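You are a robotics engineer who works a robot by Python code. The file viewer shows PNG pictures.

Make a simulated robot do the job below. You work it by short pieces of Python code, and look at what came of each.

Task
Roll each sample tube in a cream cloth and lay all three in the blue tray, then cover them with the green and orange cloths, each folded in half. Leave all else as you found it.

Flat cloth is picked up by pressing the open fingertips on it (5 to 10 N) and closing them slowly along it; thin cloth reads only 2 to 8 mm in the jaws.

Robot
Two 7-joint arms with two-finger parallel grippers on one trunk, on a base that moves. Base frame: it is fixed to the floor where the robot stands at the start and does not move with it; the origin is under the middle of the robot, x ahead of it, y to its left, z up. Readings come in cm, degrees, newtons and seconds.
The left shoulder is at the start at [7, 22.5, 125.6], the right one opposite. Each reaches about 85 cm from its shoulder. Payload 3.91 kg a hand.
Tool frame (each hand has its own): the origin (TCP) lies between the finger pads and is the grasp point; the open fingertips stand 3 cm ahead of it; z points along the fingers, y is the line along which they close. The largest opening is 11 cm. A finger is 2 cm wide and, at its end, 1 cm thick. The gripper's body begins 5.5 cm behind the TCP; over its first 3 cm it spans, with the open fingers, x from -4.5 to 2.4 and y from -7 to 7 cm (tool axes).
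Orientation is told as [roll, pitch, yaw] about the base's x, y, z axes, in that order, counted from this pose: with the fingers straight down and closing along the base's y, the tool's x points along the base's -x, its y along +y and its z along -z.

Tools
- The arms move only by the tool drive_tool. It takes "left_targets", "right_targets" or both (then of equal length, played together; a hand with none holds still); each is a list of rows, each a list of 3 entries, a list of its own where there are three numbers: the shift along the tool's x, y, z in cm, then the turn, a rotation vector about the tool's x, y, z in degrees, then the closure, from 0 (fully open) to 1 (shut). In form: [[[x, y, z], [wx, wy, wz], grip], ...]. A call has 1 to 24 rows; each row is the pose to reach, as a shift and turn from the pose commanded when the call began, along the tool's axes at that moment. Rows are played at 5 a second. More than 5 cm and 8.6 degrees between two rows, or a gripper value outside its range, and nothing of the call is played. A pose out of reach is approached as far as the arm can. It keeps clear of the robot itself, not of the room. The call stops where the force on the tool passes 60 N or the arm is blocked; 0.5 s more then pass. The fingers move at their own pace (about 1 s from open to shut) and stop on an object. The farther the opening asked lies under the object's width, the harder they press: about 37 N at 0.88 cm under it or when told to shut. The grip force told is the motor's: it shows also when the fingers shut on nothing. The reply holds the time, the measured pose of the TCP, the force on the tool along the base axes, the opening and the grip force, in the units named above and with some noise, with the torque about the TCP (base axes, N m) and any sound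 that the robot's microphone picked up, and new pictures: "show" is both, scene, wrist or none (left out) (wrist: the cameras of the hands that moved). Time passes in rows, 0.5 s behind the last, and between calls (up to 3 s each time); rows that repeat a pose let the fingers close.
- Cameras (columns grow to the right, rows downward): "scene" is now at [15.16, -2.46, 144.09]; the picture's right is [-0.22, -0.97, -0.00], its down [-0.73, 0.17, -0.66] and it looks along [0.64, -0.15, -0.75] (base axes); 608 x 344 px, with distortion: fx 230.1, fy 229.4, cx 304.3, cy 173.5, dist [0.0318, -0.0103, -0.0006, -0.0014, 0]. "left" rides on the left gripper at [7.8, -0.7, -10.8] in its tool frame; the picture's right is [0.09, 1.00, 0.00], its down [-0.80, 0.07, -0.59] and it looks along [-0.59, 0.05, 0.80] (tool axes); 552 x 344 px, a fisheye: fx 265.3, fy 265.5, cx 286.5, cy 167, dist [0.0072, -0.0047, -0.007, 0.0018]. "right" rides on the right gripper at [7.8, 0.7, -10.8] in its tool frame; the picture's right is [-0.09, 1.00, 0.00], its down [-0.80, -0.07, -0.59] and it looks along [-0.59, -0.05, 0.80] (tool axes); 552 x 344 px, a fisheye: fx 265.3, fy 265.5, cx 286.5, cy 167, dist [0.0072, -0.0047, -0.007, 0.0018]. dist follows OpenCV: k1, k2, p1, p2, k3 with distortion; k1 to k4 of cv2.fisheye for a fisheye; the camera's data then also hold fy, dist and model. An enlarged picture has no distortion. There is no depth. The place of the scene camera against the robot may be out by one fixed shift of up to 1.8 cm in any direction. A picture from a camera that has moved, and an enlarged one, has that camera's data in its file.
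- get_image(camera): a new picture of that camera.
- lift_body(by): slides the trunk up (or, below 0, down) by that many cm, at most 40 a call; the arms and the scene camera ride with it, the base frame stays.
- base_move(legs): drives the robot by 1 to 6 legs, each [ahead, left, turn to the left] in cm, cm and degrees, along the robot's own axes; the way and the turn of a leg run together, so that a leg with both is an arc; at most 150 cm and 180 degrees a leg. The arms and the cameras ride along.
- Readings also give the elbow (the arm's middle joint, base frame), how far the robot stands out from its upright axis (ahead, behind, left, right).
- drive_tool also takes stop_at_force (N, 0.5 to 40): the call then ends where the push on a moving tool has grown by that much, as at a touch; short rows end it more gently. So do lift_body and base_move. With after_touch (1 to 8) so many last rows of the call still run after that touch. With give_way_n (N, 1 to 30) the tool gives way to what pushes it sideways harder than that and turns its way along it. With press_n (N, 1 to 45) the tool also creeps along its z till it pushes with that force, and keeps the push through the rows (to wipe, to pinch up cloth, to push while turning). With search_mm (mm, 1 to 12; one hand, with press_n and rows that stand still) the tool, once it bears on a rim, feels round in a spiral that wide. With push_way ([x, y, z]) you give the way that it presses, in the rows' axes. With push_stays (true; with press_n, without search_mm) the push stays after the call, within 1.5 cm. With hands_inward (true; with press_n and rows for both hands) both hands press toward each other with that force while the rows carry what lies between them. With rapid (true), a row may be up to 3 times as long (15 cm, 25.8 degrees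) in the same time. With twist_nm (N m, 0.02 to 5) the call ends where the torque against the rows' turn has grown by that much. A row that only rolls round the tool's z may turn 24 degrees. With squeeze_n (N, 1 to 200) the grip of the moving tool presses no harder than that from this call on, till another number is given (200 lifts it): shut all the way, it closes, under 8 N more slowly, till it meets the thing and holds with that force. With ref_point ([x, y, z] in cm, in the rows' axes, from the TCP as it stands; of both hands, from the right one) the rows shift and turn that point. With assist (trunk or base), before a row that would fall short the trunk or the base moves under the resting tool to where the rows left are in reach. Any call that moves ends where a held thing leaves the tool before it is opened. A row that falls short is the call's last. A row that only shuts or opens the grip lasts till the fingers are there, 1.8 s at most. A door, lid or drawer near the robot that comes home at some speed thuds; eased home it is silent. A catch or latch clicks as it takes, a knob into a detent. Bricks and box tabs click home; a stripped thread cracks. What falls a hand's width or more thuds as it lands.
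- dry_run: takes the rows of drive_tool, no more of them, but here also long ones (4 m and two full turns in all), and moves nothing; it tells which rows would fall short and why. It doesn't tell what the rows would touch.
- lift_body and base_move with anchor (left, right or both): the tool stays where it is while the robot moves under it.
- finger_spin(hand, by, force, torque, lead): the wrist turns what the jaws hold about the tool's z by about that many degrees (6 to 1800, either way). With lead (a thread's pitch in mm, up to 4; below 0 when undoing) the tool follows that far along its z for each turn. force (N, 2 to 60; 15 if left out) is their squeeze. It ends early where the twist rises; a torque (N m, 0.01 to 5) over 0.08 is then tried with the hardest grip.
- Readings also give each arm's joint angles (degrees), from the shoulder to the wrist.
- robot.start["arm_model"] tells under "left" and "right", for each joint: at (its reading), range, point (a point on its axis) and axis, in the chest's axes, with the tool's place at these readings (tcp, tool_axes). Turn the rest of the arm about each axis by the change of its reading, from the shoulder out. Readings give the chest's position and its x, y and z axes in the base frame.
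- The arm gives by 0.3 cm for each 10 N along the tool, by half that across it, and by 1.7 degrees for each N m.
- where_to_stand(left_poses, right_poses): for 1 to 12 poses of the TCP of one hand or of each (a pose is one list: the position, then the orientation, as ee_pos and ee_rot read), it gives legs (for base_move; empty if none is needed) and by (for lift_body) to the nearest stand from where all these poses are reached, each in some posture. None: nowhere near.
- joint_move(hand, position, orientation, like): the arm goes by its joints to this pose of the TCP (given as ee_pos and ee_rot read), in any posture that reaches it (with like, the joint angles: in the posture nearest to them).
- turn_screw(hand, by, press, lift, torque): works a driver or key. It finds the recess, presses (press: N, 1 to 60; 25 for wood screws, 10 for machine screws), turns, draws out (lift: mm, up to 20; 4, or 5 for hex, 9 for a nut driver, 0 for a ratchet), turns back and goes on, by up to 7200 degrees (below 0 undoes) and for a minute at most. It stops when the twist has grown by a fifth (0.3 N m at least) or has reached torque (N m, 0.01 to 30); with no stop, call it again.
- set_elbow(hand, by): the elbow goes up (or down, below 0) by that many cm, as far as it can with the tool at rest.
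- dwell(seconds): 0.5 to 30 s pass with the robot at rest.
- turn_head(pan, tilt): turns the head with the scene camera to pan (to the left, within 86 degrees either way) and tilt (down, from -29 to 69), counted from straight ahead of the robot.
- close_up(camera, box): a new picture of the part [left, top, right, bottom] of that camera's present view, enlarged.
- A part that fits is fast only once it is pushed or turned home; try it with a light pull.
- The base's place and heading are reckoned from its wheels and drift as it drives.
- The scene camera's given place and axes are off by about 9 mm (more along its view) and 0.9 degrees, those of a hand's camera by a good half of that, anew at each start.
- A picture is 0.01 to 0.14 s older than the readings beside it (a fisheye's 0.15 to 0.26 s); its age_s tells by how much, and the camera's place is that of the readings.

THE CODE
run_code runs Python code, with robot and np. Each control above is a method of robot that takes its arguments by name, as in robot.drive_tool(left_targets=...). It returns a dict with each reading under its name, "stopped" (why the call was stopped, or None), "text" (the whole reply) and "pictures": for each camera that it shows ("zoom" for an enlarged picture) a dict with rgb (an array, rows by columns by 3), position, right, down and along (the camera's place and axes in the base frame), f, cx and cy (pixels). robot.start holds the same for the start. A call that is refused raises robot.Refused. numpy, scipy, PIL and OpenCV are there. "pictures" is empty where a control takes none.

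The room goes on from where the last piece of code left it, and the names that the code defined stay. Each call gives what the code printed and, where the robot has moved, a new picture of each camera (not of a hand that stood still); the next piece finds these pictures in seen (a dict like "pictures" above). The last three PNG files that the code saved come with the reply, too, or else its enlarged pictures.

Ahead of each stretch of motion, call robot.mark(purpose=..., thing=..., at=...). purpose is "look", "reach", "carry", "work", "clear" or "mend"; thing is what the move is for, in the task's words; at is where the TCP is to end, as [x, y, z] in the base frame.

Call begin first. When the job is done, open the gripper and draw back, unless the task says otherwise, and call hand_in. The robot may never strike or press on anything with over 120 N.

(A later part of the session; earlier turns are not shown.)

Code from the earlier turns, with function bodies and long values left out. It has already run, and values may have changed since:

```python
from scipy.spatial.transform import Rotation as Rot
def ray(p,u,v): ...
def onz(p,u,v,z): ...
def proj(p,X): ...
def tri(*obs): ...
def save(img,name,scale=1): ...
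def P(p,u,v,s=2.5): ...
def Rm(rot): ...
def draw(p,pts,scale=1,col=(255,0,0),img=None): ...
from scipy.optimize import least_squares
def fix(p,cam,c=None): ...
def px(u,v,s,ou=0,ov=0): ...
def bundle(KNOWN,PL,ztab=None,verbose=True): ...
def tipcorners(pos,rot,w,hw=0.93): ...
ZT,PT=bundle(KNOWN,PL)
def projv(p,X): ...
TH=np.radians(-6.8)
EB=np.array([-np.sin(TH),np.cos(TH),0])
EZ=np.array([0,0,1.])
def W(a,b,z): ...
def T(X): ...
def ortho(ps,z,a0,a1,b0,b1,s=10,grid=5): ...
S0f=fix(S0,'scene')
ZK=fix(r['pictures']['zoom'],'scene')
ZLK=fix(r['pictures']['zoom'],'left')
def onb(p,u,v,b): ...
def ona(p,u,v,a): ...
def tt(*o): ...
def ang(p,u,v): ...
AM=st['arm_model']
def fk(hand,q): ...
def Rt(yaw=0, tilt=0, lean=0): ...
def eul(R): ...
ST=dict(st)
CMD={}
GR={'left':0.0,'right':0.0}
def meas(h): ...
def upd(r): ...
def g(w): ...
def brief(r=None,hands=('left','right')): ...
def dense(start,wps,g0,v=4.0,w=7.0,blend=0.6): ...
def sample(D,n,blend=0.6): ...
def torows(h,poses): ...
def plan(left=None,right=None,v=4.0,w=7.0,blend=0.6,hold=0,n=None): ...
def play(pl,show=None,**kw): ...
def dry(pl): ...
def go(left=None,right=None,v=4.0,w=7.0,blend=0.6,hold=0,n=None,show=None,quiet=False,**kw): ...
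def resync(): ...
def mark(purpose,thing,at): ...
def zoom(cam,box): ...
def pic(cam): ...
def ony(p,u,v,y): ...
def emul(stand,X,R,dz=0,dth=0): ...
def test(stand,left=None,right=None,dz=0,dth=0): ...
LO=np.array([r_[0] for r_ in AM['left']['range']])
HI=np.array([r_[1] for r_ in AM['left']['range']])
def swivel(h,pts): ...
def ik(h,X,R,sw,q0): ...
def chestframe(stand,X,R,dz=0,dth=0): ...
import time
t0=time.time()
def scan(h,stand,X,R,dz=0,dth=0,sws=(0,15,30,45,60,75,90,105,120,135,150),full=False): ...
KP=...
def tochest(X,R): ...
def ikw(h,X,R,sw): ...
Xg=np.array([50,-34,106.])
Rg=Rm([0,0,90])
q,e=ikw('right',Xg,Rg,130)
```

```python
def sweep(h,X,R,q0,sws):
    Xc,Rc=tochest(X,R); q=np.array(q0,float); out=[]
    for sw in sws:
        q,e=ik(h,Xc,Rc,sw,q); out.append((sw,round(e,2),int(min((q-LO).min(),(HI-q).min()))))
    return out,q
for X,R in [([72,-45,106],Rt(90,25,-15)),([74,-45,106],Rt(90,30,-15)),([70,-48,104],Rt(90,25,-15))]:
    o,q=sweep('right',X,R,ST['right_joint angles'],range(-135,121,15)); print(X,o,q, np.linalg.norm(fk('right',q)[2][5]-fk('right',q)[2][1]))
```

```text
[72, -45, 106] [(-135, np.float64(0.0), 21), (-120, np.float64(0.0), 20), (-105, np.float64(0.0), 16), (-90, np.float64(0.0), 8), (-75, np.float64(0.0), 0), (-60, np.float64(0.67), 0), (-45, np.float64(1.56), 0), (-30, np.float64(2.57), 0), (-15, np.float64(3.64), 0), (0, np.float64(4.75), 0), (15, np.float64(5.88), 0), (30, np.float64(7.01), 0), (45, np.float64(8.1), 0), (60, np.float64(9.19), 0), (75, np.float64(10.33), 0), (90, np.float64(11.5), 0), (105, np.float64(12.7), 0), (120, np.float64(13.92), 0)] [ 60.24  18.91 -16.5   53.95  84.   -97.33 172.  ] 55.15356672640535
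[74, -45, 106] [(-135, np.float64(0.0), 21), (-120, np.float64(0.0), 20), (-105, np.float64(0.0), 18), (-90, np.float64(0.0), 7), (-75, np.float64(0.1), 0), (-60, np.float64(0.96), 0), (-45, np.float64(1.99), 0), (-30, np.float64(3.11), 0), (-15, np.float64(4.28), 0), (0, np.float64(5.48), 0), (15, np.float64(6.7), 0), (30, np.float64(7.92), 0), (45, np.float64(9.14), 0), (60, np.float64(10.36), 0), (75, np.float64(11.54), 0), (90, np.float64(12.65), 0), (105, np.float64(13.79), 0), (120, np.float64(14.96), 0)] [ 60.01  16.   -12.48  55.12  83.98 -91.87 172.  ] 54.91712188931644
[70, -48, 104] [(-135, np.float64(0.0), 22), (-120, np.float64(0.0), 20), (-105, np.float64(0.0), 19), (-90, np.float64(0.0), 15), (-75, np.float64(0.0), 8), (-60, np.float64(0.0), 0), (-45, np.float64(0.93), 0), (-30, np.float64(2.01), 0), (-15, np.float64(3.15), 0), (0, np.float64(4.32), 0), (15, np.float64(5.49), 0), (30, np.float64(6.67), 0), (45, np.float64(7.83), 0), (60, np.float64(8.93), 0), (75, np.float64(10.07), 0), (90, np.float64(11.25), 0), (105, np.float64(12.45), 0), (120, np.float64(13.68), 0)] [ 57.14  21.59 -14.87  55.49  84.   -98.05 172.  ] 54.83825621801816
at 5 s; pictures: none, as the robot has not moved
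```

```python
def jpath(h,q0,q1):
    A=np.array(ST['chest axes']).T; c=np.array(ST['chest position'])
    P_=np.array([A@fk(h,q0+(q1-q0)*s)[0]+c for s in np.linspace(0,1,30)])
    d=P_[-1]-P_[0]; L=np.linalg.norm(d)
    t=np.clip((P_-P_[0])@d/max(L*L,1e-9),0,1); dev=np.linalg.norm(P_-(P_[0]+t[:,None]*d),axis=1).max()
    return round(dev,1),round(min(P_[0,2],P_[-1,2])-P_[:,2].min(),1),round((P_@EB).min(),1)
q0=np.array(ST['right_joint angles'])
for X,R in [([72,-45,106],Rt(90,25,-15)),([76,-45,106],Rt(90,25,-15)),([80,-40,108],Rt(90,30,-15)),([82,-42,108],Rt(90,35,-15)),([78,-45,104],Rt(90,20,-15))]:
    for sw in (20,60,110):
        q1,e=ikw('right',X,R,sw)
        Xc,Rc=tochest(X,R); qa,ea=ik('right',Xc,Rc,-150,q0)
        print(X,sw,q1.round(),round(e,2),'direct',jpath('right',q0,q1),'| from stretched',qa.round(),jpath('right',qa,q1))
```

```text
[72, -45, 106] 20 [ 57.  23.  -0.  52. -30. -83. -73.] 0.0 direct (np.float64(58.1), np.float64(0.0), np.float64(-72.8)) | from stretched [111.   1. 138.  52.  30.  31. 107.] (np.float64(38.1), np.float64(0.0), np.float64(-66.0))
[72, -45, 106] 60 [ 74.  32. -29.  36. -65. -61. -30.] 0.0 direct (np.float64(74.3), np.float64(0.0), np.float64(-74.6)) | from stretched [111.   1. 138.  52.  30.  31. 107.] (np.float64(52.8), np.float64(0.0), np.float64(-67.5))
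[72, -45, 106] 110 [ 91.  34. -81.  31. -70. -22.  -5.] 0.0 direct (np.float64(86.8), np.float64(0.0), np.float64(-73.4)) | from stretched [111.   1. 138.  52.  30.  31. 107.] (np.float64(69.8), np.float64(0.0), np.float64(-68.4))
[76, -45, 106] 20 [ 68.  21.  -7.  34. -14. -76. -86.] 0.0 direct (np.float64(59.0), np.float64(0.0), np.float64(-69.8)) | from stretched [101.   7. 130.  29.  40.  34. 123.] (np.float64(26.0), np.float64(0.0), np.float64(-55.4))
[76, -45, 106] 60 [ 79.  24. -24.  20. -41. -64. -57.] 0.0 direct (np.float64(70.6), np.float64(0.0), np.float64(-70.8)) | from stretched [101.   7. 130.  29.  40.  34. 123.] (np.float64(34.0), np.float64(0.0), np.float64(-54.7))
[76, -45, 106] 110 [ 86.  23. -34.  10. -46. -55. -51.] 0.0 direct (np.float64(75.1), np.float64(0.0), np.float64(-69.8)) | from stretched [101.   7. 130.  29.  40.  34. 123.] (np.float64(36.9), np.float64(0.0), np.float64(-52.6))
[80, -40, 108] 20 [ 75.  15. -12.  24.  -7. -68. -87.] 0.0 direct (np.float64(60.7), np.float64(0.0), np.float64(-66.5)) | from stretched [101.   3. 137.  27.  31.  36. 119.] (np.float64(24.5), np.float64(0.0), np.float64(-46.5))
[80, -40, 108] 60 [ 82.  17. -23.  14. -25. -62. -67.] 0.0 direct (np.float64(68.7), np.float64(0.0), np.float64(-67.4)) | from stretched [101.   3. 137.  27.  31.  36. 119.] (np.float64(30.2), np.float64(0.0), np.float64(-45.9))
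[80, -40, 108] 110 [ 86.  16. -27.   8. -28. -58. -64.] 0.0 direct (np.float64(70.9), np.float64(0.0), np.float64(-66.7)) | from stretched [101.   3. 137.  27.  31.  36. 119.] (np.float64(31.6), np.float64(0.0), np.float64(-44.4))
[82, -42, 108] 20 [ 84.  13. -10.   7.  -0. -54. -96.] 0.18 direct (np.float64(60.3), np.float64(0.0), np.float64(-63.6)) | from stretched [ 99.   6. 139.  25.  25.  31. 116.] (np.float64(21.1), np.float64(0.0), np.float64(-42.1))
[82, -42, 108] 60 [ 84.  13. -10.   7.  -0. -54. -96.] 0.18 direct (np.float64(60.3), np.float64(0.0), np.float64(-63.6)) | from stretched [ 99.   6. 139.  25.  25.  31. 116.] (np.float64(21.1), np.float64(0.0), np.float64(-42.1))
[82, -42, 108] 110 [ 84.  13. -10.   7.  -0. -54. -96.] 0.18 direct (np.float64(60.4), np.float64(0.0), np.float64(-63.6)) | from stretched [ 99.   6. 139.  25.  25.  31. 116.] (np.float64(21.1), np.float64(0.0), np.float64(-42.1))
[78, -45, 104] 20 [ 82.  16. -10.   7.  -0. -65. -98.] 1.04 direct (np.float64(60.5), np.float64(0.0), np.float64(-63.9)) | from stretched [ 98.   9. 147.  25.  21.  45. 106.] (np.float64(24.7), np.float64(0.0), np.float64(-47.8))
[78, -45, 104] 60 [ 82.  16. -10.   7.  -0. -65. -97.] 1.04 direct (np.float64(60.6), np.float64(0.0), np.float64(-63.9)) | from stretched [ 98.   9. 147.  25.  21.  45. 106.] (np.float64(24.8), np.float64(0.0), np.float64(-47.8))
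[78, -45, 104] 110 [ 82.  16. -10.   7.  -0. -65. -97.] 1.04 direct (np.float64(60.6), np.float64(0.0), np.float64(-63.9)) | from stretched [ 98.   9. 147.  25.  21.  45. 106.] (np.float64(24.8), np.float64(0.0), np.float64(-47.8))
at 5 s; pictures: none, as the robot has not moved
```

```python
mark('reach','sample tube',[70,-40,112])
r=robot.lift_body(by=12); upd(r); resync(); brief(r); print(ST['chest position'])
q0=np.array(ST['right_joint angles'])
for X,R in [([60,-38,112],Rt(-90,10,0)),([70,-40,112],Rt(-90,20,0)),([74,-40,114],Rt(-90,25,0))]:
    q1,e=ikw('right',X,R,12); print(X,q1.round(),round(e,2),jpath('right',q0,q1))
done=False
for X,R in [([56,-38,112],Rt(-90,5,0)),([66,-40,112],Rt(-90,15,0)),([74,-40,114],Rt(-90,25,0))]:
    q1,e=ikw('right',X,R,12)
    try:
        mark('reach','sample tube',X)
        r=robot.joint_move(hand='right',position=list(map(float,X)),orientation=list(eul(R)),like=[float(x) for x in q1]); upd(r); resync(); brief(r); done=True; break
    except robot.Refused as ex: print('refused',X,ex)
```

```text
t 6.9 stopped: None
  left T [ 36.43  31.69 119.94] rot [0.0, -0.2, -90.0] F [ 1.65 -2.02 -1.8 ] w 6.1 gf 0.0 elb [ 12.58  48.23 151.9 ] q [146.9, 55.3, -139.4, 124.0, -74.6, 24.4, 58.7]
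  right T [ 49.47 -27.19 120.03] rot [0.1, 0.2, 90.2] F [-0.37  0.56 -2.3 ] w 6.47 gf 0.0 elb [ 26.27 -12.58 160.9 ] q [146.2, -15.4, 144.7, 111.8, 39.7, 38.4, 92.7]
[0.55, 0.09, 137.55]
[60, -38, 112] [  40.   20.   -7.   76.   55. -114.   41.] 0.0 (np.float64(45.9), np.float64(0.0), np.float64(-67.4))
[70, -40, 112] [ 55.  18.  14.  49. -51. -84. 126.] 0.0 (np.float64(57.5), np.float64(0.0), np.float64(-70.9))
[74, -40, 114] [ 59.  18.   9.  44. -35. -78. 113.] 0.0 (np.float64(57.8), np.float64(0.0), np.float64(-70.3))
t 10.2 stopped: None
  left T [ 36.41  31.67 120.02] rot [0.0, -0.2, -90.0] F [ 0.5  -0.85 -1.  ] w 6.1 gf 0.0 elb [ 12.47  48.32 151.9 ] q [147.1, 55.5, -139.3, 124.2, -74.7, 24.4, 58.7]
  right T [ 60.15 -31.16 112.03] rot [5.1, 0.0, -96.8] F [-0.74  0.31  0.6 ] w 6.47 gf 0.0 elb [ 37.06 -11.8  145.1 ] q [106.5, -15.8, 113.6, 80.2, 70.9, 14.2, -57.8]
at 10 s; pictures: scene, right, left
```

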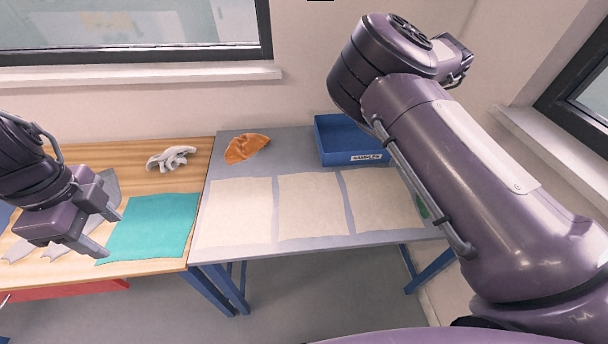

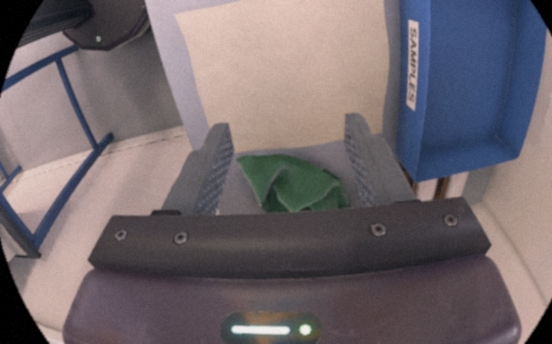

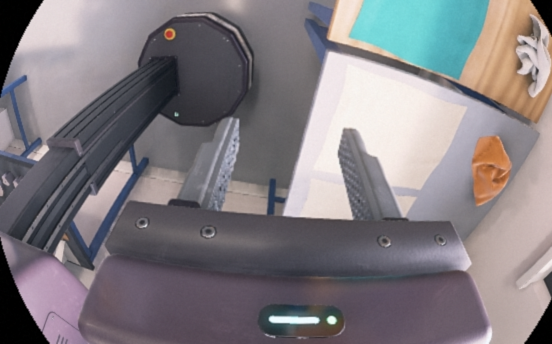

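```python
print(swivel('right',fk('right',ST['right_joint angles'])[2]))
for X,R in [([66,-45,108],Rt(-90,10,-5)),([68,-46,106],Rt(-90,15,-8)),([70,-46,106],Rt(-90,20,-8)),([64,-50,106],Rt(-90,10,-8)),([66,-52,104],Rt(-90,12,-8))]:
    o,q=sweep('right',X,R,ST['right_joint angles'],range(-120,61,15)); print(X,T(X),[(a,float(b),c) for a,b,c in o],q.round())
```

```text
-125.45871241629123
[66, -45, 108] [ 70.86 -36.87 108.  ] [(-120, 0.0, 6), (-105, 0.0, 7), (-90, 0.0, 7), (-75, 0.0, 9), (-60, 0.0, 10), (-45, 0.0, 13), (-30, 0.0, 18), (-15, 0.0, 27), (0, 0.0, 21), (15, 0.0, 25), (30, 0.0, 21), (45, 0.0, 15), (60, 0.0, 11)] [ 67.  30. -14.  26. -72. -66. 149.]
[68, -46, 106] [ 72.97 -37.62 106.  ] [(-120, 0.0, 15), (-105, 0.0, 15), (-90, 0.0, 16), (-75, 0.0, 18), (-60, 0.0, 20), (-45, 0.0, 24), (-30, 0.0, 30), (-15, 0.0, 34), (0, 0.0, 31), (15, 0.0, 33), (30, 0.0, 36), (45, 0.0, 27), (60, 0.0, 22)] [ 64.  31. -20.  29. -62. -60. 143.]
[70, -46, 106] [ 74.95 -37.39 106.  ] [(-120, 0.0, 19), (-105, 0.0, 19), (-90, 0.0, 20), (-75, 0.0, 23), (-60, 0.0, 26), (-45, 0.0, 29), (-30, 0.0, 31), (-15, 0.0, 33), (0, 0.0, 37), (15, 0.0, 39), (30, 0.0, 37), (45, 0.0, 32), (60, 0.0, 27)] [ 64.  32. -23.  30. -56. -54. 141.]
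[64, -50, 106] [ 69.47 -42.07 106.  ] [(-120, 0.0, 9), (-105, 0.0, 9), (-90, 0.0, 10), (-75, 0.0, 11), (-60, 0.0, 13), (-45, 0.0, 16), (-30, 0.0, 22), (-15, 0.0, 31), (0, 0.0, 25), (15, 0.0, 27), (30, 0.0, 27), (45, 0.0, 19), (60, 0.0, 15)] [ 63.  35. -15.  28. -69. -64. 143.]
[66, -52, 104] [ 71.69 -43.82 104.  ] [(-120, 0.0, 5), (-105, 0.0, 7), (-90, 0.0, 10), (-75, 0.0, 13), (-60, 0.0, 16), (-45, 0.0, 20), (-30, 0.0, 26), (-15, 0.0, 32), (0, 0.0, 34), (15, 0.0, 35), (30, 0.0, 29), (45, 0.0, 23), (60, 0.0, 18)] [ 64.  33. -12.  21. -50. -63. 123.]
at 10 s; pictures: none, as the robot has not moved
```

```python
Xg=np.array([68,-46,106.])
pl=plan(right=[(Xg,Rt(-90,15,-8),g(6.4))]); dry(pl)
mark('reach','sample tube',Xg)
r=play(pl); brief(r,['right'])
r=robot.set_elbow(hand='right',by=-25); upd(r); brief(r,['right']); print(swivel('right',fk('right',ST['right_joint angles'])[2]))
```

```text
dry(5 rows): every row is in reach
t 12.4 stopped: None
  right T [ 72.91 -37.55 105.99] rot [14.9, -7.9, -96.8] F [ 0.22 -0.98  0.1 ] w 6.47 gf 0.0 elb [ 39.63 -22.37 137.8 ] q [92.2, 5.0, 118.0, 38.6, 55.7, 18.4, -46.9]
  > right joints allow a turn about the tool's z of: [240.0, -330.0]
t 15.3 stopped: None
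  right T [ 72.86 -37.55 105.94] rot [14.9, -8.0, -96.9] F [-1.3  -0.05  0.  ] w 6.47 gf 0.1 elb [ 36.05 -23.6  123.4 ] q [57.7, 8.8, 15.9, 39.2, 55.1, -73.2, 22.8]
  > right hand out of reach, approached as far as the arm can: row 1
-26.427435023188835
at 15 s; pictures: scene, right
```

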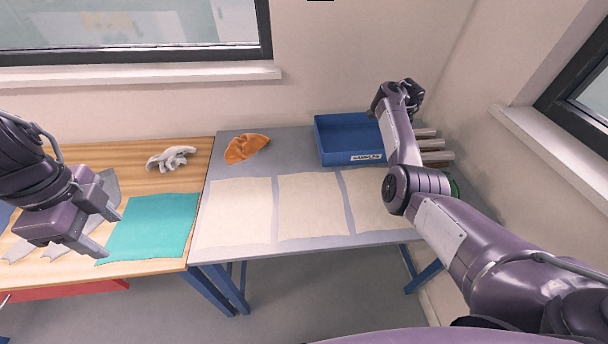

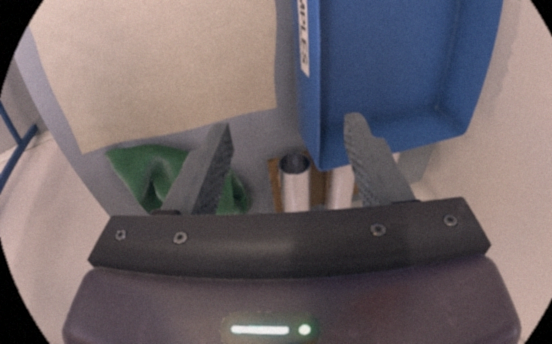

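```python
S=(26,-20); ln=-8
test(S,right=[(W(77.5,-62,100),Rt(-90,0,ln)),(W(77.5,-62,90.5),Rt(-90,0,ln)),(W(77.5,-62,100),Rt(-90,0,ln)),(W(58,-35,98),Rt(-90,0,ln)),(W(58,-35,90),Rt(-90,0,ln)),
  (W(85.3,-62,100),Rt(-90,8,ln)),(W(85.3,-62,90.5),Rt(-90,8,ln)),(W(60,-20,100),Rt(-90,8,ln)),(W(58,-7.5,90),Rt(-90,8,ln)),(W(75,-40,102),Rt(-90,15,ln)),(W(93.2,-62,100),Rt(-90,15,ln)),(W(93.2,-62,90.5),Rt(-90,15,ln))],dth=6.8)
test(S,right=[(W(58,-35,98),Rt(-90,0,ln)),(W(50,-42.5,95),Rt(0)),(W(50,-42.5,88),Rt(90)),(W(64,-42.5,94),Rt(90,-20)),(W(76,-41,94),Rt(90))],
   left=[(W(55,-20,100),Rt(-90)),(W(50,-25.5,95),Rt(-90)),(W(50,-27.5,88),Rt(-90)),(W(64,-27.5,94),Rt(-90,-20)),(W(76,-29,94),Rt(-90))],dth=6.8)
test(S,right=[(W(58,-35,98),Rt(-90,0,ln)),(W(50,-20,95),Rt(0)),(W(50,-16,88),Rt(90)),(W(64,-16,94),Rt(90,-20)),(W(76,-15,94),Rt(90))],
   left=[(W(55,0,100),Rt(-90)),(W(50,0,95),Rt(-90)),(W(50,-1,88),Rt(-90)),(W(64,-1,94),Rt(-90,-20)),(W(76,-2,94),Rt(-90))],dth=6.8)
RA=pic('right'); ZA=zoom('right',[255,140,375,215]); SA=pic('scene')
print('sill corner top', tt(P(S0f,1296,172),(SA,496.5,102.5)), 'bottom',tt(P(S0f,1276,195),(SA,488.5,111)))
ZA2=zoom('scene',[470,80,560,140])
```

```text
(26, -20) 0 every row is in reach
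(26, -20) 0 left hand would fall short: row 5 (row 5: the arm would meet the robot's body; short by 12.2 cm and 20.0 degrees; no clear posture reaches the last pose from here; it does with the base 0.0 cm ahead and -10.0 to the left; it does with the tool turned by [-12.0, -9.0, 0.0] degrees about the base axes; with assist the robot looks for a place from which the rows are in reach)
right hand would fall short: row 3, 4, 5 (row 3: the arm would meet the robot's body; short by 1.5 cm and 19.0 degrees; another posture of the arm reaches the last pose; with assist the robot looks for a place from which the rows are in reach)
(26, -20) 0 right hand would fall short: row 4, 5 (row 4: joint 6, 7 at its end (1 is at the shoulder); short by 6.7 cm and 156.0 degrees; another posture of the arm reaches the last pose; with assist the robot looks for a place from which the rows are in reach)
sill corner top (array([ 81.84, -78.1 , 110.66]), [0.26, 0.26]) bottom (array([ 78.91, -74.17, 109.25]), [0.18, 0.18])
at 15 s; pictures: scene, 054_zoom.png, 056_zoom.png
```

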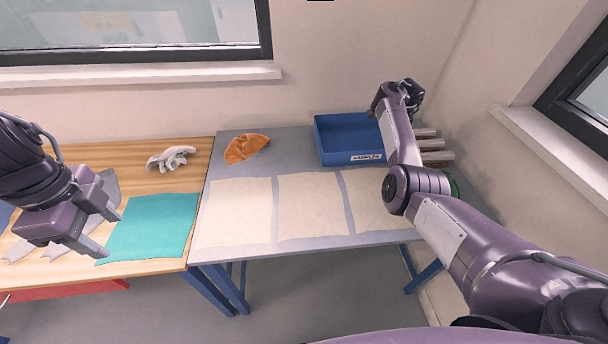

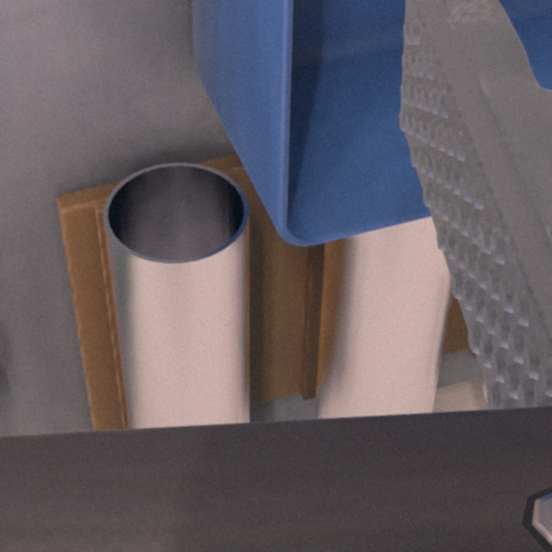

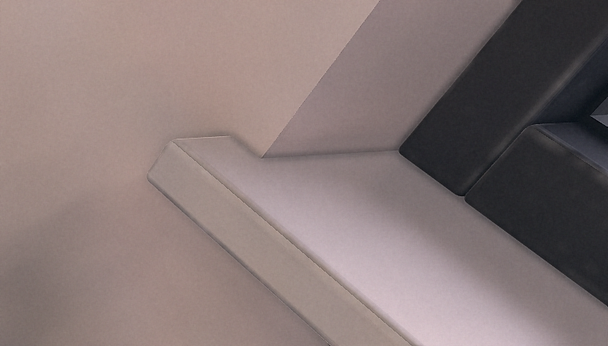

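```python
for bw in (-74,-76):
    Xw=onb(ZA2,229,135,bw); print(T(Xw),T(onz(ZA2,174,139,Xw[2])))
print('tube1 end',tt((ZA,177.5,213),(ZK,173.5,226),(ZLK,207,252)))
Xe=tri((ZA,177.5,213),(ZK,173.5,226),(ZLK,207,252))[0]
print('left/right of rim',T(onz(ZA,104,214,Xe[2])),T(onz(ZA,251,212,Xe[2])))
x,y,hd=ST['robot x, y, heading']; goal=W(26,-20,0); print(ST['robot x, y, heading'],goal)
mark('reach','sample tube',W(77.5,-62,90.5))
r=robot.base_move(legs=[[float(goal[0]-x),float(goal[1]-y),0.0]],anchor='right'); upd(r); resync(); brief(r); print(ST['robot x, y, heading'],ST['chest position'],ST['stands out'])
```

```text
[ 76.06 -74.   114.03] [ 75.93 -70.46 114.03]
[ 77.76 -76.   112.86] [ 77.62 -72.37 112.86]
tube1 end (array([ 77.85, -55.07,  87.91]), [0.06, 0.09, 0.04])
left/right of rim [ 75.46 -54.46  87.91] [ 80.43 -55.85  87.91]
[0.37, -0.24, -0.1] [ 23.45 -22.94   0.  ]
t 22.4 stopped: None
  left T [ 62.12  12.29 120.04] rot [0.0, -0.2, -90.1] F [ 0.8  -0.81 -1.4 ] w 6.1 gf 0.1 elb [ 38.34  28.94 152.  ] q [146.9, 55.3, -139.4, 123.9, -74.6, 24.4, 58.6]
  right T [ 72.8  -37.05 105.97] rot [14.9, -8.1, -97.0] F [ 0.35 -2.07 -0.2 ] w 6.47 gf 0.1 elb [ 45.86 -56.87 114.4 ] q [17.1, 37.3, -41.8, 119.0, 63.4, -115.2, 77.6]
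[23.39, -22.05, 0.2] [23.63, -22.12, 137.56] [50.0, 26.0, 54.0, 47.0]
at 22 s; pictures: scene, right, left
```

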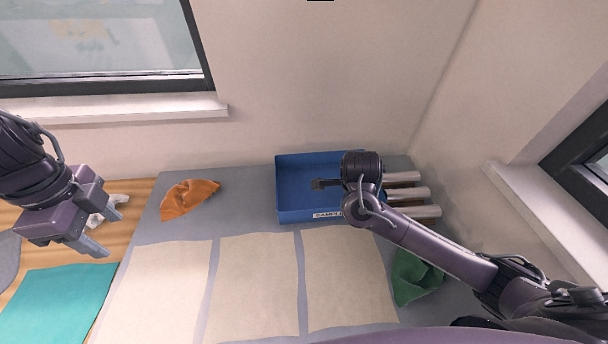

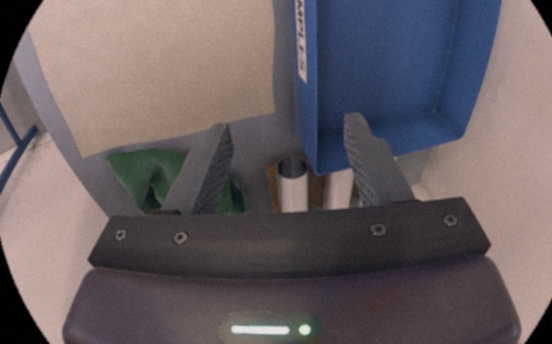

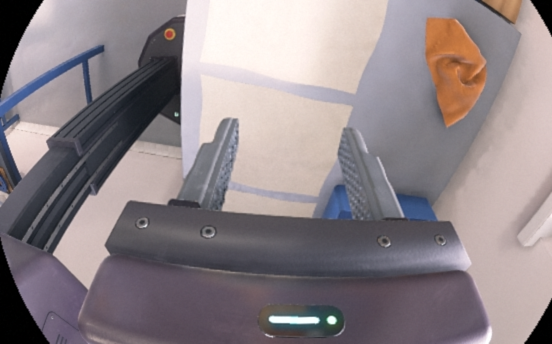

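```python
S2=pic('scene');L2=pic('left');R2=pic('right')
Za=zoom('scene',[90,220,320,344]);Zb=zoom('scene',[270,200,460,344]);Zc=zoom('scene',[340,140,460,235])
Zd=zoom('right',[255,140,375,215])
save(ortho([S2,Za,Zb],ZT,42,112,-78,36,s=12),'o.png')
save(np.hstack([ortho([L2],ZT,42,112,-40,36,s=9),ortho([R2],ZT,42,112,-78,-10,s=9)]),'o2.png')
save(np.hstack([np.vstack([Zc['rgb'],np.zeros((552-346,608,3),np.uint8)]),Zd['rgb']]),'z.png')
```

```text
at 22 s; pictures: o.png, o2.png, z.png
```

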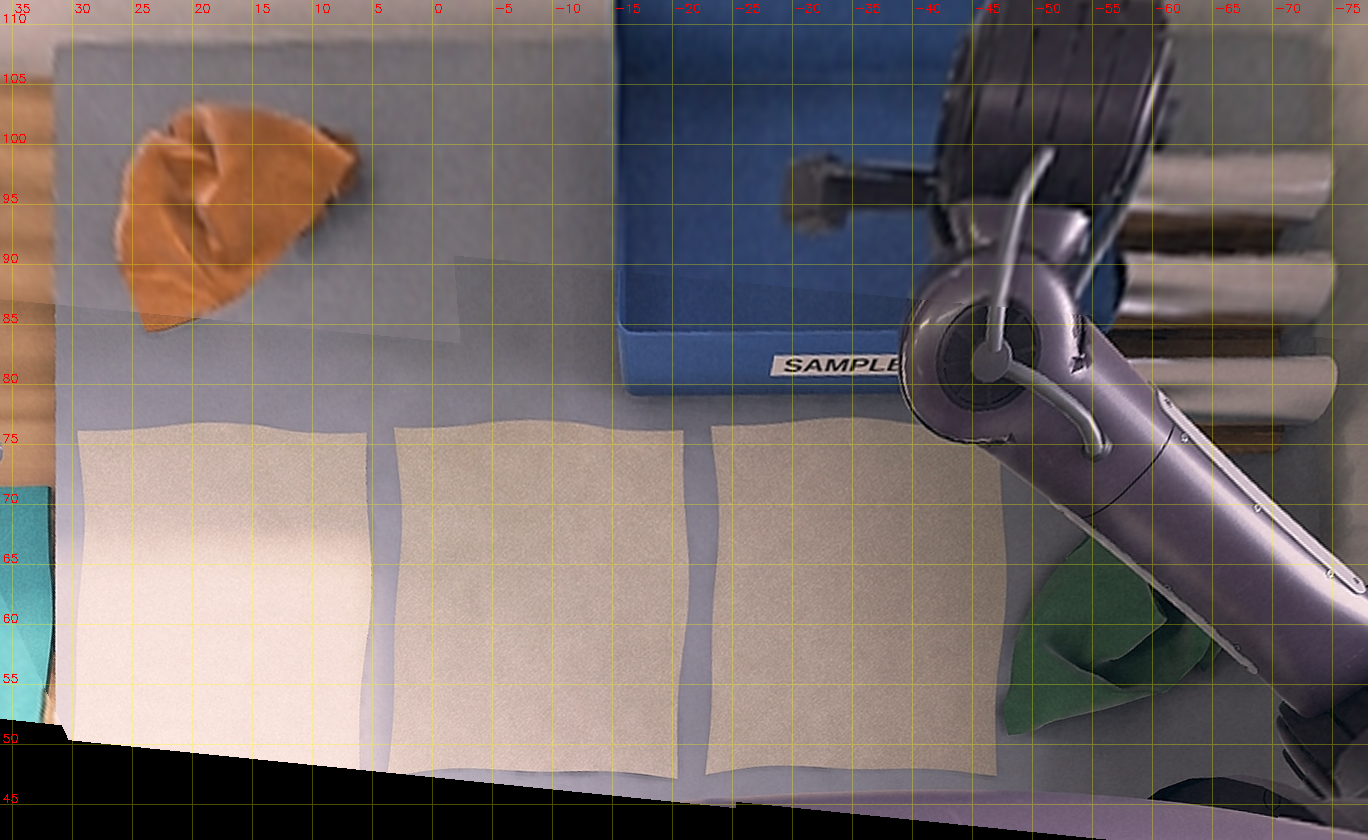

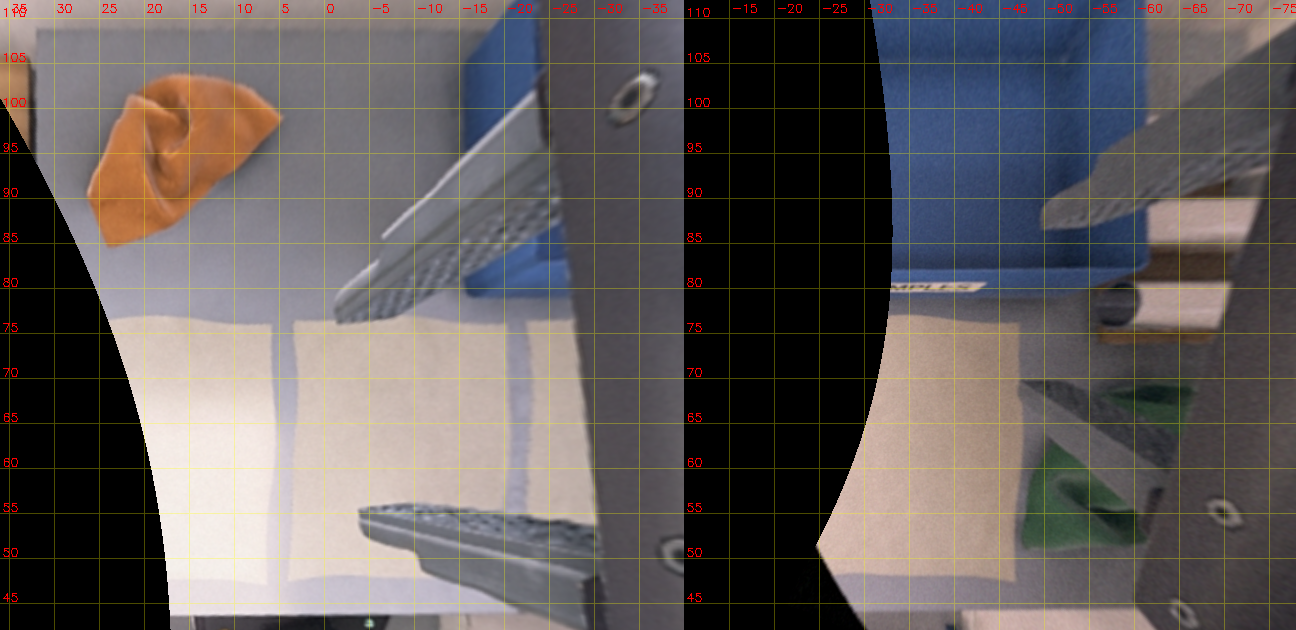

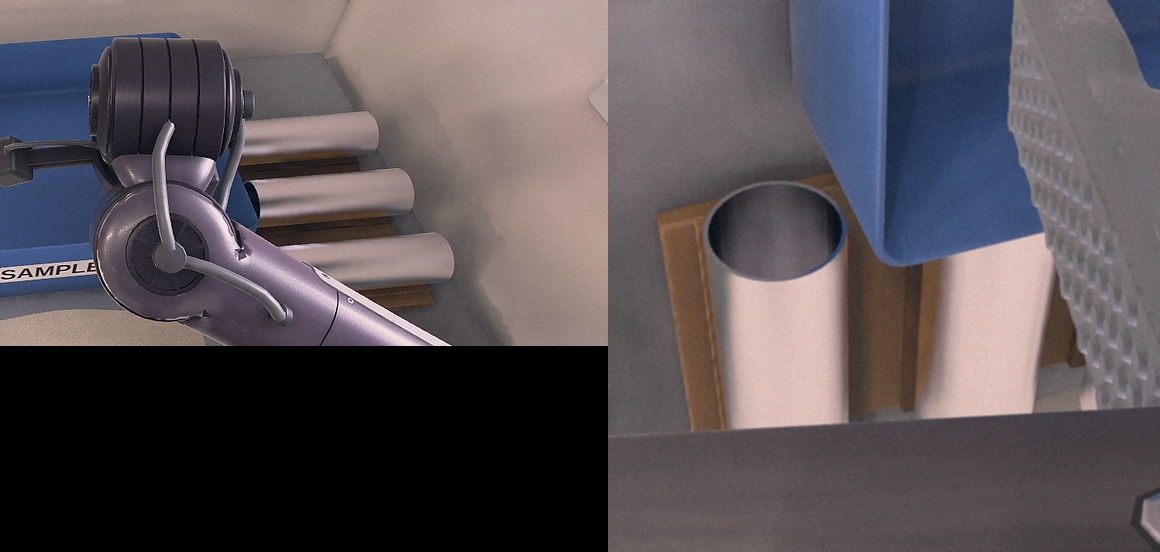

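```python
def tip(a,b,z,R,d=3.0):
    """TCP for a point d ahead of the TCP (3 = fingertips) at (a,b,z)"""
    return W(a,b,z)-R[:,2]*d
RT1=Rt(-90,0,-8); G1=tip(77.6,-62.7,88.05,RT1,2.0)
mark('reach','sample tube 1',G1)
pl=plan(right=[(W(77.2,-57,101.5),Rt(-90,4,-8),g(6.4)),(G1-RT1[:,2]*6.5,RT1,g(6.4))]); dry(pl)
r=play(pl); brief(r,['right'])
R3=pic('right'); Z=zoom('right',[190,60,390,220])
def tubepts(a,b,z,rad=2.4,L=16.5):
    return [W(a+rad*np.cos(t),b+L/2,z+rad*np.sin(t)) for t in np.linspace(0,6.28,16)]+[W(a+s*rad,b+u,z) for s in(-1,1) for u in np.linspace(-L/2,L/2,8)]
save(draw(Z,tubepts(77.6,-63.3,88.05)+tubepts(85.4,-63.3,88.05)+tubepts(93.2,-63.3,88.05)),'z.png',1.5)
```

```text
dry(9 rows): every row is in reach
t 25.2 stopped: None
  right T [ 77.77 -61.66  96.46] rot [-0.1, -7.8, -96.6] F [ 1.06 -1.28  1.  ] w 6.47 gf 0.0 elb [ 45.19 -50.41 110.9 ] q [14.2, 20.4, 8.0, 80.8, 52.9, -102.2, 31.1]
  > right joints allow a turn about the tool's z of: [160.0, -20.0]
at 25 s; pictures: scene, right, z.png
```

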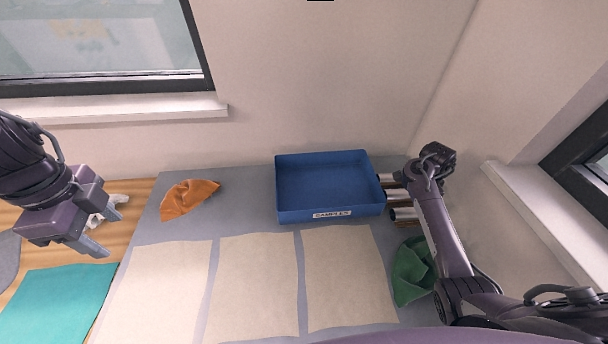

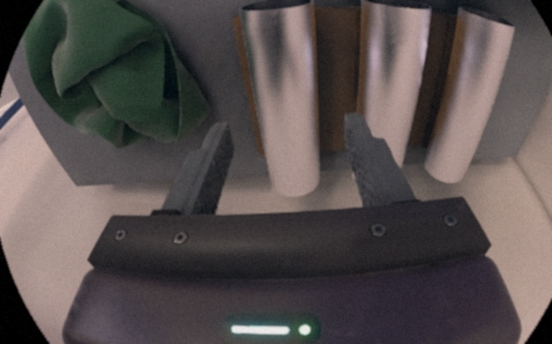

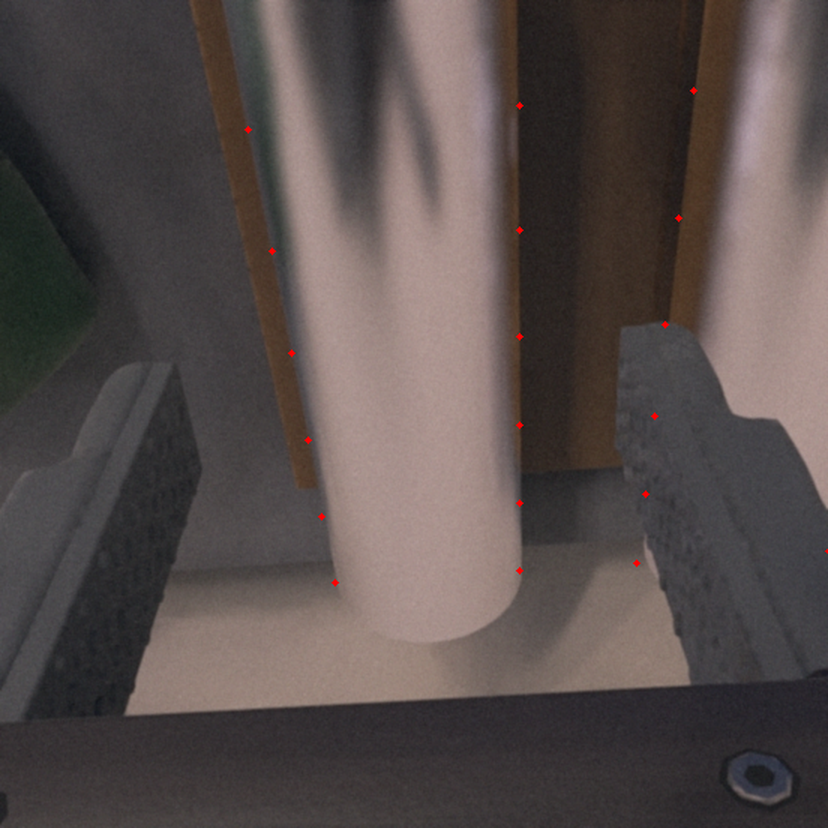

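```python
r=go(right=[(G1,RT1,g(6.2))],v=2.5,stop_at_force=15)
if not r['stopped']:
    r=go(right=[(None,None,1.0)],n=1,squeeze_n=20)
    if ST['right_width']>4:
        P1=tip(58.9,-34.3,87.55,RT1,2.0)
        mark('carry','sample tube 1',P1)
        pl=plan(right=[(G1+EZ*7,None,None,3),(W(74,-58,100.5),None,None),(W(62,-40,99),None,None),(P1+EZ*5,None,None),(P1+EZ*1.5,None,None,2.5)]); dry(pl)
        r=play(pl); brief(r,['right'])
```

```text
t 28.2 stopped: None
  right T [ 77.73 -62.47  90.04] rot [0.2, -7.8, -96.6] F [1.66 0.4  0.5 ] w 6.18 gf 0.0 elb [ 46.21 -46.35 110.1 ] q [16.7, 11.8, 17.8, 71.0, 48.8, -87.5, 27.3]
  > right joints allow a turn about the tool's z of: [260.0, -340.0]
t 29.6 stopped: None
  right T [ 77.72 -62.55  90.05] rot [-0.1, -7.8, -96.6] F [ 0.65  0.48 -0.8 ] w 4.77 gf 18.5 elb [ 46.23 -46.45 110.2 ] q [16.8, 12.0, 17.6, 70.8, 48.8, -87.8, 27.4]
  > right joints allow a turn about the tool's z of: [260.0, -340.0]
dry(15 rows): every row is in reach
t 33.0 stopped: None
  right T [ 59.   -34.04  91.03] rot [-0.1, -8.1, -96.6] F [ 0.05 -0.4  -3.4 ] w 4.77 gf 18.5 elb [ 33.17 -53.55 110.4 ] q [-10.7, 26.7, -39.0, 115.9, 51.2, -100.3, 89.1]
  > right joints allow a turn about the tool's z of: [90.0, -90.0]
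at 33 s; pictures: scene, right
```

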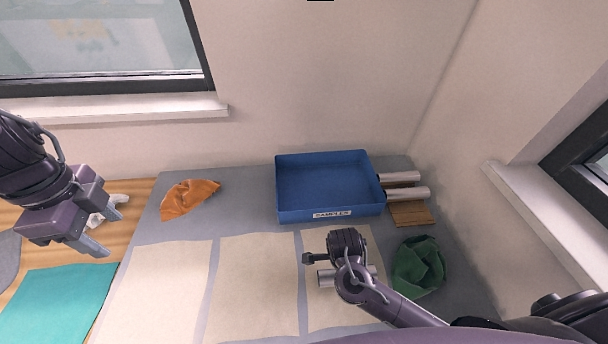

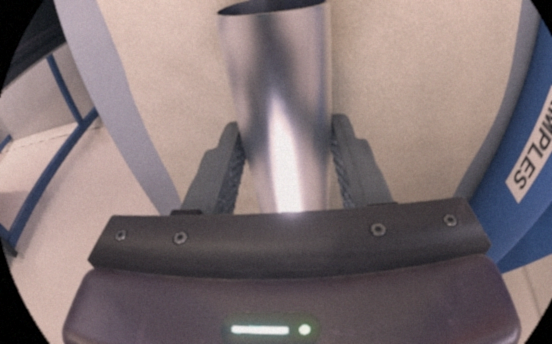

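```python
brief(ST); print(CMD['right'][0],T(CMD['right'][0]),GR)
Z=zoom('scene',[290,215,420,340]); R4=pic('right')
im=draw(Z,tubepts(59.0,-34.7,89.05)+[W(a,b,ZT) for a in (47.8,76.4) for b in (-22.8,-47)])
save(im,'z.png',1.6)
save(draw(R4,tubepts(59.0,-34.7,89.05),scale=2),'r.png')
```

```text
t 33.0 stopped: None
  left T [ 62.15  12.3  120.03] rot [0.0, -0.2, -90.1] F [-0.25  1.28 -0.3 ] w 6.1 gf 0.0 elb [ 38.45  28.86 152.  ] q [146.7, 55.2, -139.4, 123.7, -74.5, 24.4, 58.6]
  right T [ 59.   -34.04  91.03] rot [-0.1, -8.1, -96.6] F [ 0.05 -0.4  -3.4 ] w 4.77 gf 18.5 elb [ 33.17 -53.55 110.4 ] q [-10.7, 26.7, -39.0, 115.9, 51.2, -100.3, 89.1]
  > right joints allow a turn about the tool's z of: [90.0, -90.0]
[ 54.46 -40.76  91.03] [ 58.9  -34.02  91.03] {'left': 0.4545454545454546, 'right': 1.0}
at 33 s; pictures: z.png, r.png
```

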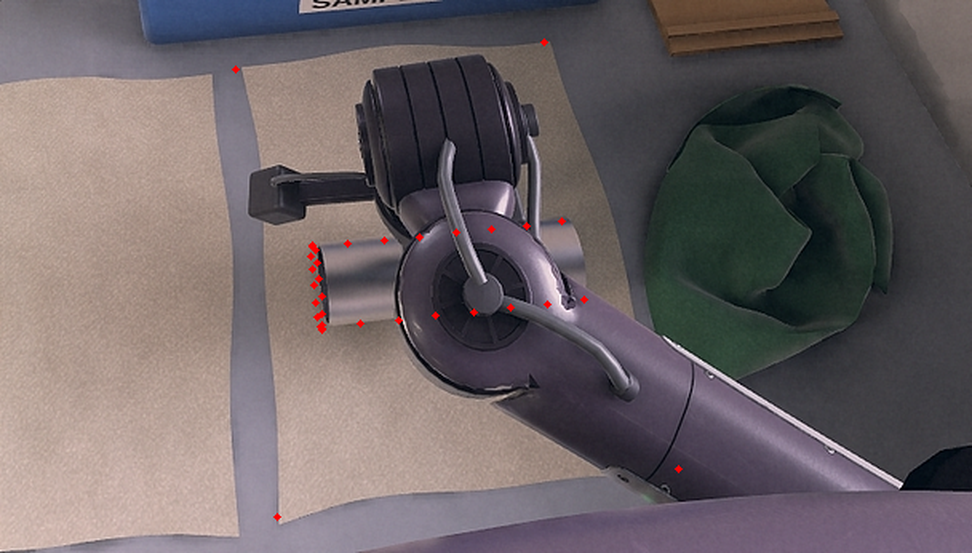

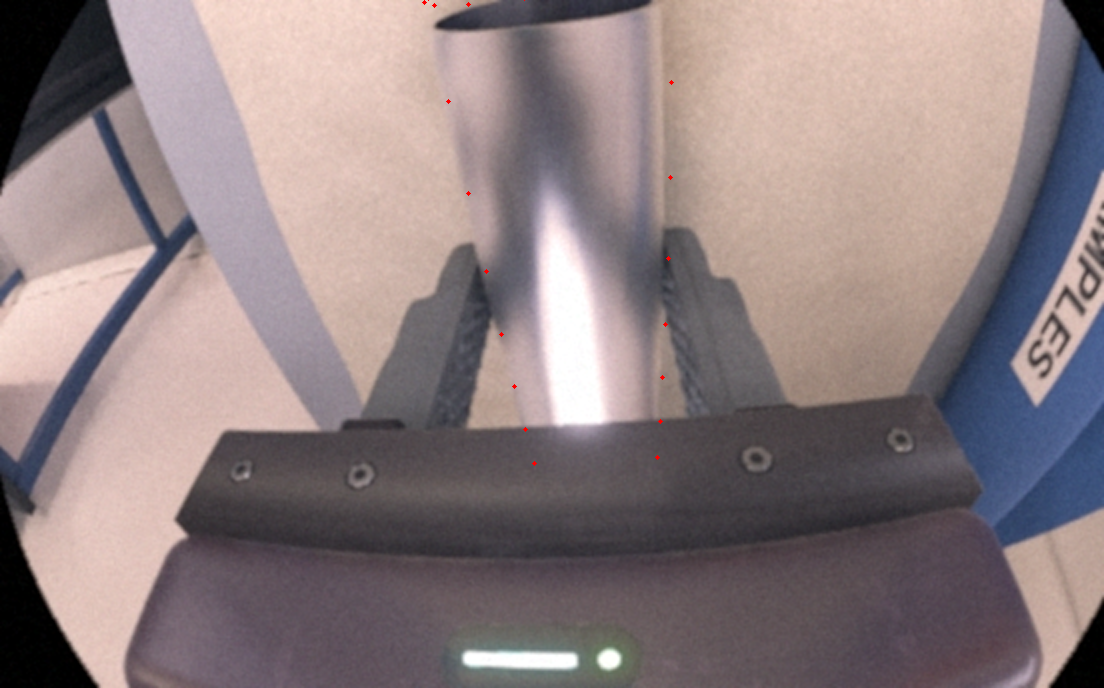

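```python
r=go(right=[(P1-EZ*0.6,None,None)],v=0.35,blend=0,stop_at_force=5)
zc=ST['right_ee_pos'][2]; print('tube axis z',zc-2*np.cos(np.radians(8)))
mark('clear','sample tube 1',CMD['right'][0]+EZ*6)
r=go(right=[(None,None,g(6.4))],n=1)
RT2=Rt(-90,8,-8); G2=tip(85.4,-62.7,88.05,RT2,2.1)
p=CMD['right'][0]
mark('reach','sample tube 2',G2)
pl=plan(right=[(p-RT1[:,2]*6,None,None,3),(W(66,-42,101),None,None),(W(83,-59,102),RT2,None),(G2-RT2[:,2]*6.5,RT2,g(6.2))]); dry(pl)
r=play(pl); brief(r,['right'])
Z=zoom('right',[190,60,390,220])
save(draw(Z,tubepts(85.4,-63.3,88.05)+tubepts(93.2,-63.3,88.05)),'z.png',1.2)
```

```text
t 35.2 stopped: stopped in row 8 (right hand): the force on the tool changed by as much as was asked; the commanded pose now lies on the row's line, as far along as the tool got
  right T [ 59.04 -34.07  89.32] rot [-0.2, -8.0, -96.6] F [-0.02  0.2  -2.2 ] w 4.77 gf 18.8 elb [ 32.32 -52.34 110.  ] q [-12.0, 24.0, -37.3, 112.9, 51.4, -97.2, 86.7]
  > right joints allow a turn about the tool's z of: [100.0, -340.0]
  > stopped in row 8 (right hand): the force on the tool changed by as much as was asked; the commanded pose now lies on the row's line, as far along as the tool got
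tube axis z 87.33946386251685
t 36.5 stopped: None
  right T [ 59.11 -34.13  89.24] rot [-0.2, -8.1, -96.6] F [ 0.33 -1.07 -1.1 ] w 6.36 gf 0.1 elb [ 32.31 -52.24 109.9 ] q [-12.0, 23.8, -37.1, 112.7, 51.4, -97.1, 86.4]
  > right joints allow a turn about the tool's z of: [100.0, -340.0]
dry(15 rows): every row is in reach
t 40.5 stopped: None
  right T [ 84.11 -61.61  96.51] rot [7.9, -7.9, -97.2] F [ 0.39  0.15 -1.3 ] w 6.36 gf 0.0 elb [ 48.38 -46.8  111.3 ] q [21.4, 13.3, 17.6, 75.0, 32.1, -89.6, 43.6]
  > right joints allow a turn about the tool's z of: [260.0, -340.0]
at 41 s; pictures: scene, right, z.png
```

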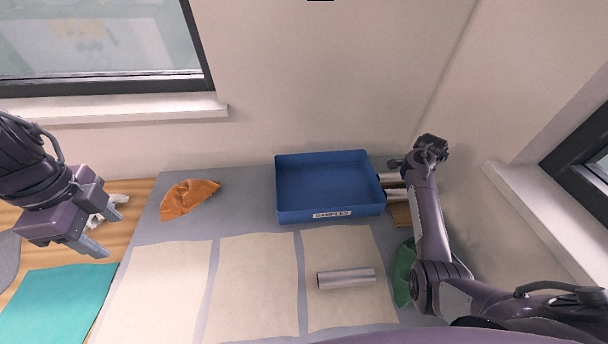

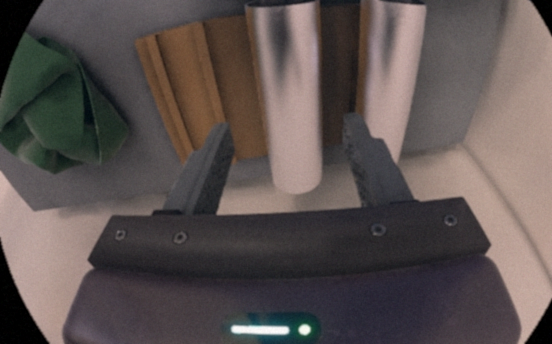

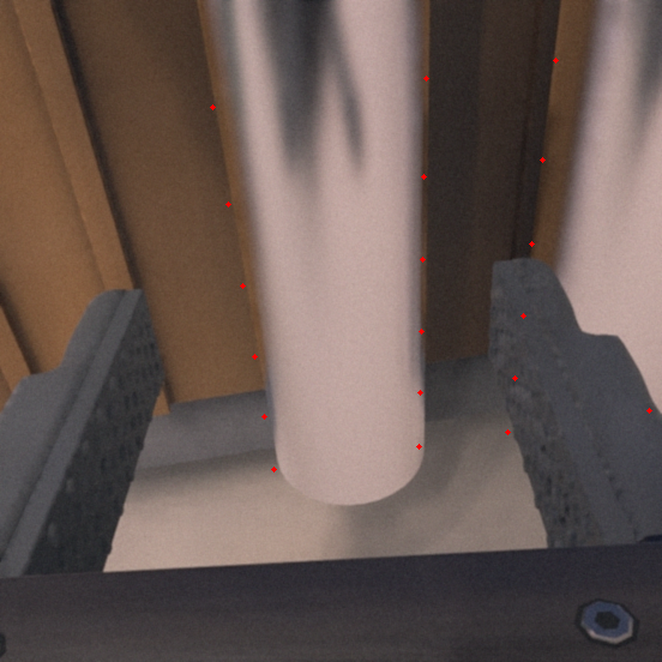

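```python
G2=tip(85.5,-62.7,88.05,RT2,2.1)
mark('reach','sample tube 2',G2)
r=go(right=[(G2,RT2,g(6.2))],v=2.5,stop_at_force=15)
assert not r['stopped']
r=go(right=[(None,None,1.0)],n=1,squeeze_n=20)
assert ST['right_width']>4
P2=tip(58.6,-7.95,87.35,RT2,2.1)
mark('carry','sample tube 2',P2)
pl=plan(right=[(G2+EZ*8,None,None,3),(W(82,-59,102),None,None),(W(70,-38,101),None,None),(W(60,-13,97),None,None),(P2+EZ*4,None,None),(P2+EZ*1.0,None,None,2.5)]); d=dry(pl)
assert 'every row' in d['text']
r=play(pl); brief(r,['right'])
assert not r['stopped']
r=go(right=[(P2-EZ*0.3,None,None)],v=0.35,blend=0,stop_at_force=5)
print('tube axis z',ST['right_ee_pos'][2]+2.1*RT2[2,2])
mark('clear','sample tube 2',CMD['right'][0]+EZ*6)
r=go(right=[(None,None,g(6.4))],n=1)
RT3=Rt(-90,15,-8); G3=tip(93.35,-62.7,88.05,RT3,2.2)
p=CMD['right'][0]
mark('reach','sample tube 3',G3)
pl=plan(right=[(p-RT2[:,2]*6,None,None,3),(W(63,-16,100),None,None),(W(78,-42,103),None,None),(W(89.5,-59,102.5),RT3,None),(G3-RT3[:,2]*6.5,RT3,g(6.0))]); d=dry(pl)
assert 'every row' in d['text']
r=play(pl); brief(r,['right'])
Z=zoom('right',[190,60,390,220])
save(draw(Z,tubepts(93.35,-63.3,88.05)),'z.png',1.2)
```

```text
t 43.5 stopped: None
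  right T [ 85.12 -62.54  90.18] rot [8.3, -8.0, -97.2] F [-0.51  0.04 -0.8 ] w 6.36 gf 0.0 elb [ 49.9  -45.21 111.8 ] q [25.0, 10.2, 23.9, 62.1, 27.6, -76.8, 43.0]
  > right joints allow a turn about the tool's z of: [250.0, -350.0]
t 44.7 stopped: None
  right T [ 85.16 -62.48  90.18] rot [8.2, -8.0, -97.3] F [ 0.48 -0.65 -0.2 ] w 4.85 gf 16.7 elb [ 50.02 -45.3  111.8 ] q [25.1, 10.2, 23.6, 61.9, 27.8, -76.9, 43.1]
  > right joints allow a turn about the tool's z of: [250.0, -350.0]
dry(22 rows): every row is in reach
t 50.2 stopped: None
  right T [58.42 -7.66 90.41] rot [8.3, -8.1, -96.9] F [-0.95  0.39 -2.7 ] w 4.85 gf 16.7 elb [ 43.94 -38.27 109.  ] q [16.1, 0.6, -72.3, 87.2, 35.8, -99.5, 131.3]
  > right joints allow a turn about the tool's z of: [70.0, -150.0]
t 51.7 stopped: stopped in row 5 (right hand): the force on the tool changed by as much as was asked; the commanded pose now lies on the row's line, as far along as the tool got
  right T [58.41 -7.61 89.45] rot [8.3, -8.2, -96.9] F [ 0.03 -1.1  -0.6 ] w 4.85 gf 17.0 elb [ 43.51 -38.02 108.9 ] q [15.3, 0.1, -71.8, 85.5, 35.7, -97.8, 130.9]
  > right joints allow a turn about the tool's z of: [70.0, -160.0]
  > stopped in row 5 (right hand): the force on the tool changed by as much as was asked; the commanded pose now lies on the row's line, as far along as the tool got
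tube axis z 87.39067521926476
t 52.6 stopped: None
  right T [58.45 -7.69 89.42] rot [8.2, -8.3, -96.9] F [-0.85 -0.5  -0.6 ] w 6.44 gf 0.0 elb [ 43.51 -38.02 108.9 ] q [15.3, 0.1, -71.7, 85.5, 35.7, -97.8, 130.8]
  > right joints allow a turn about the tool's z of: [70.0, -160.0]
dry(22 rows): every row is in reach
t 57.9 stopped: None
  right T [ 90.97 -61.67  96.12] rot [14.9, -8.0, -97.0] F [ 0.44 -0.35  1.1 ] w 5.96 gf 0.2 elb [ 52.85 -45.46 113.7 ] q [31.7, 11.3, 22.0, 61.5, 23.4, -76.9, 47.3]
  > right joints allow a turn about the tool's z of: [250.0, -360.0]
at 58 s; pictures: scene, right, z.png
```

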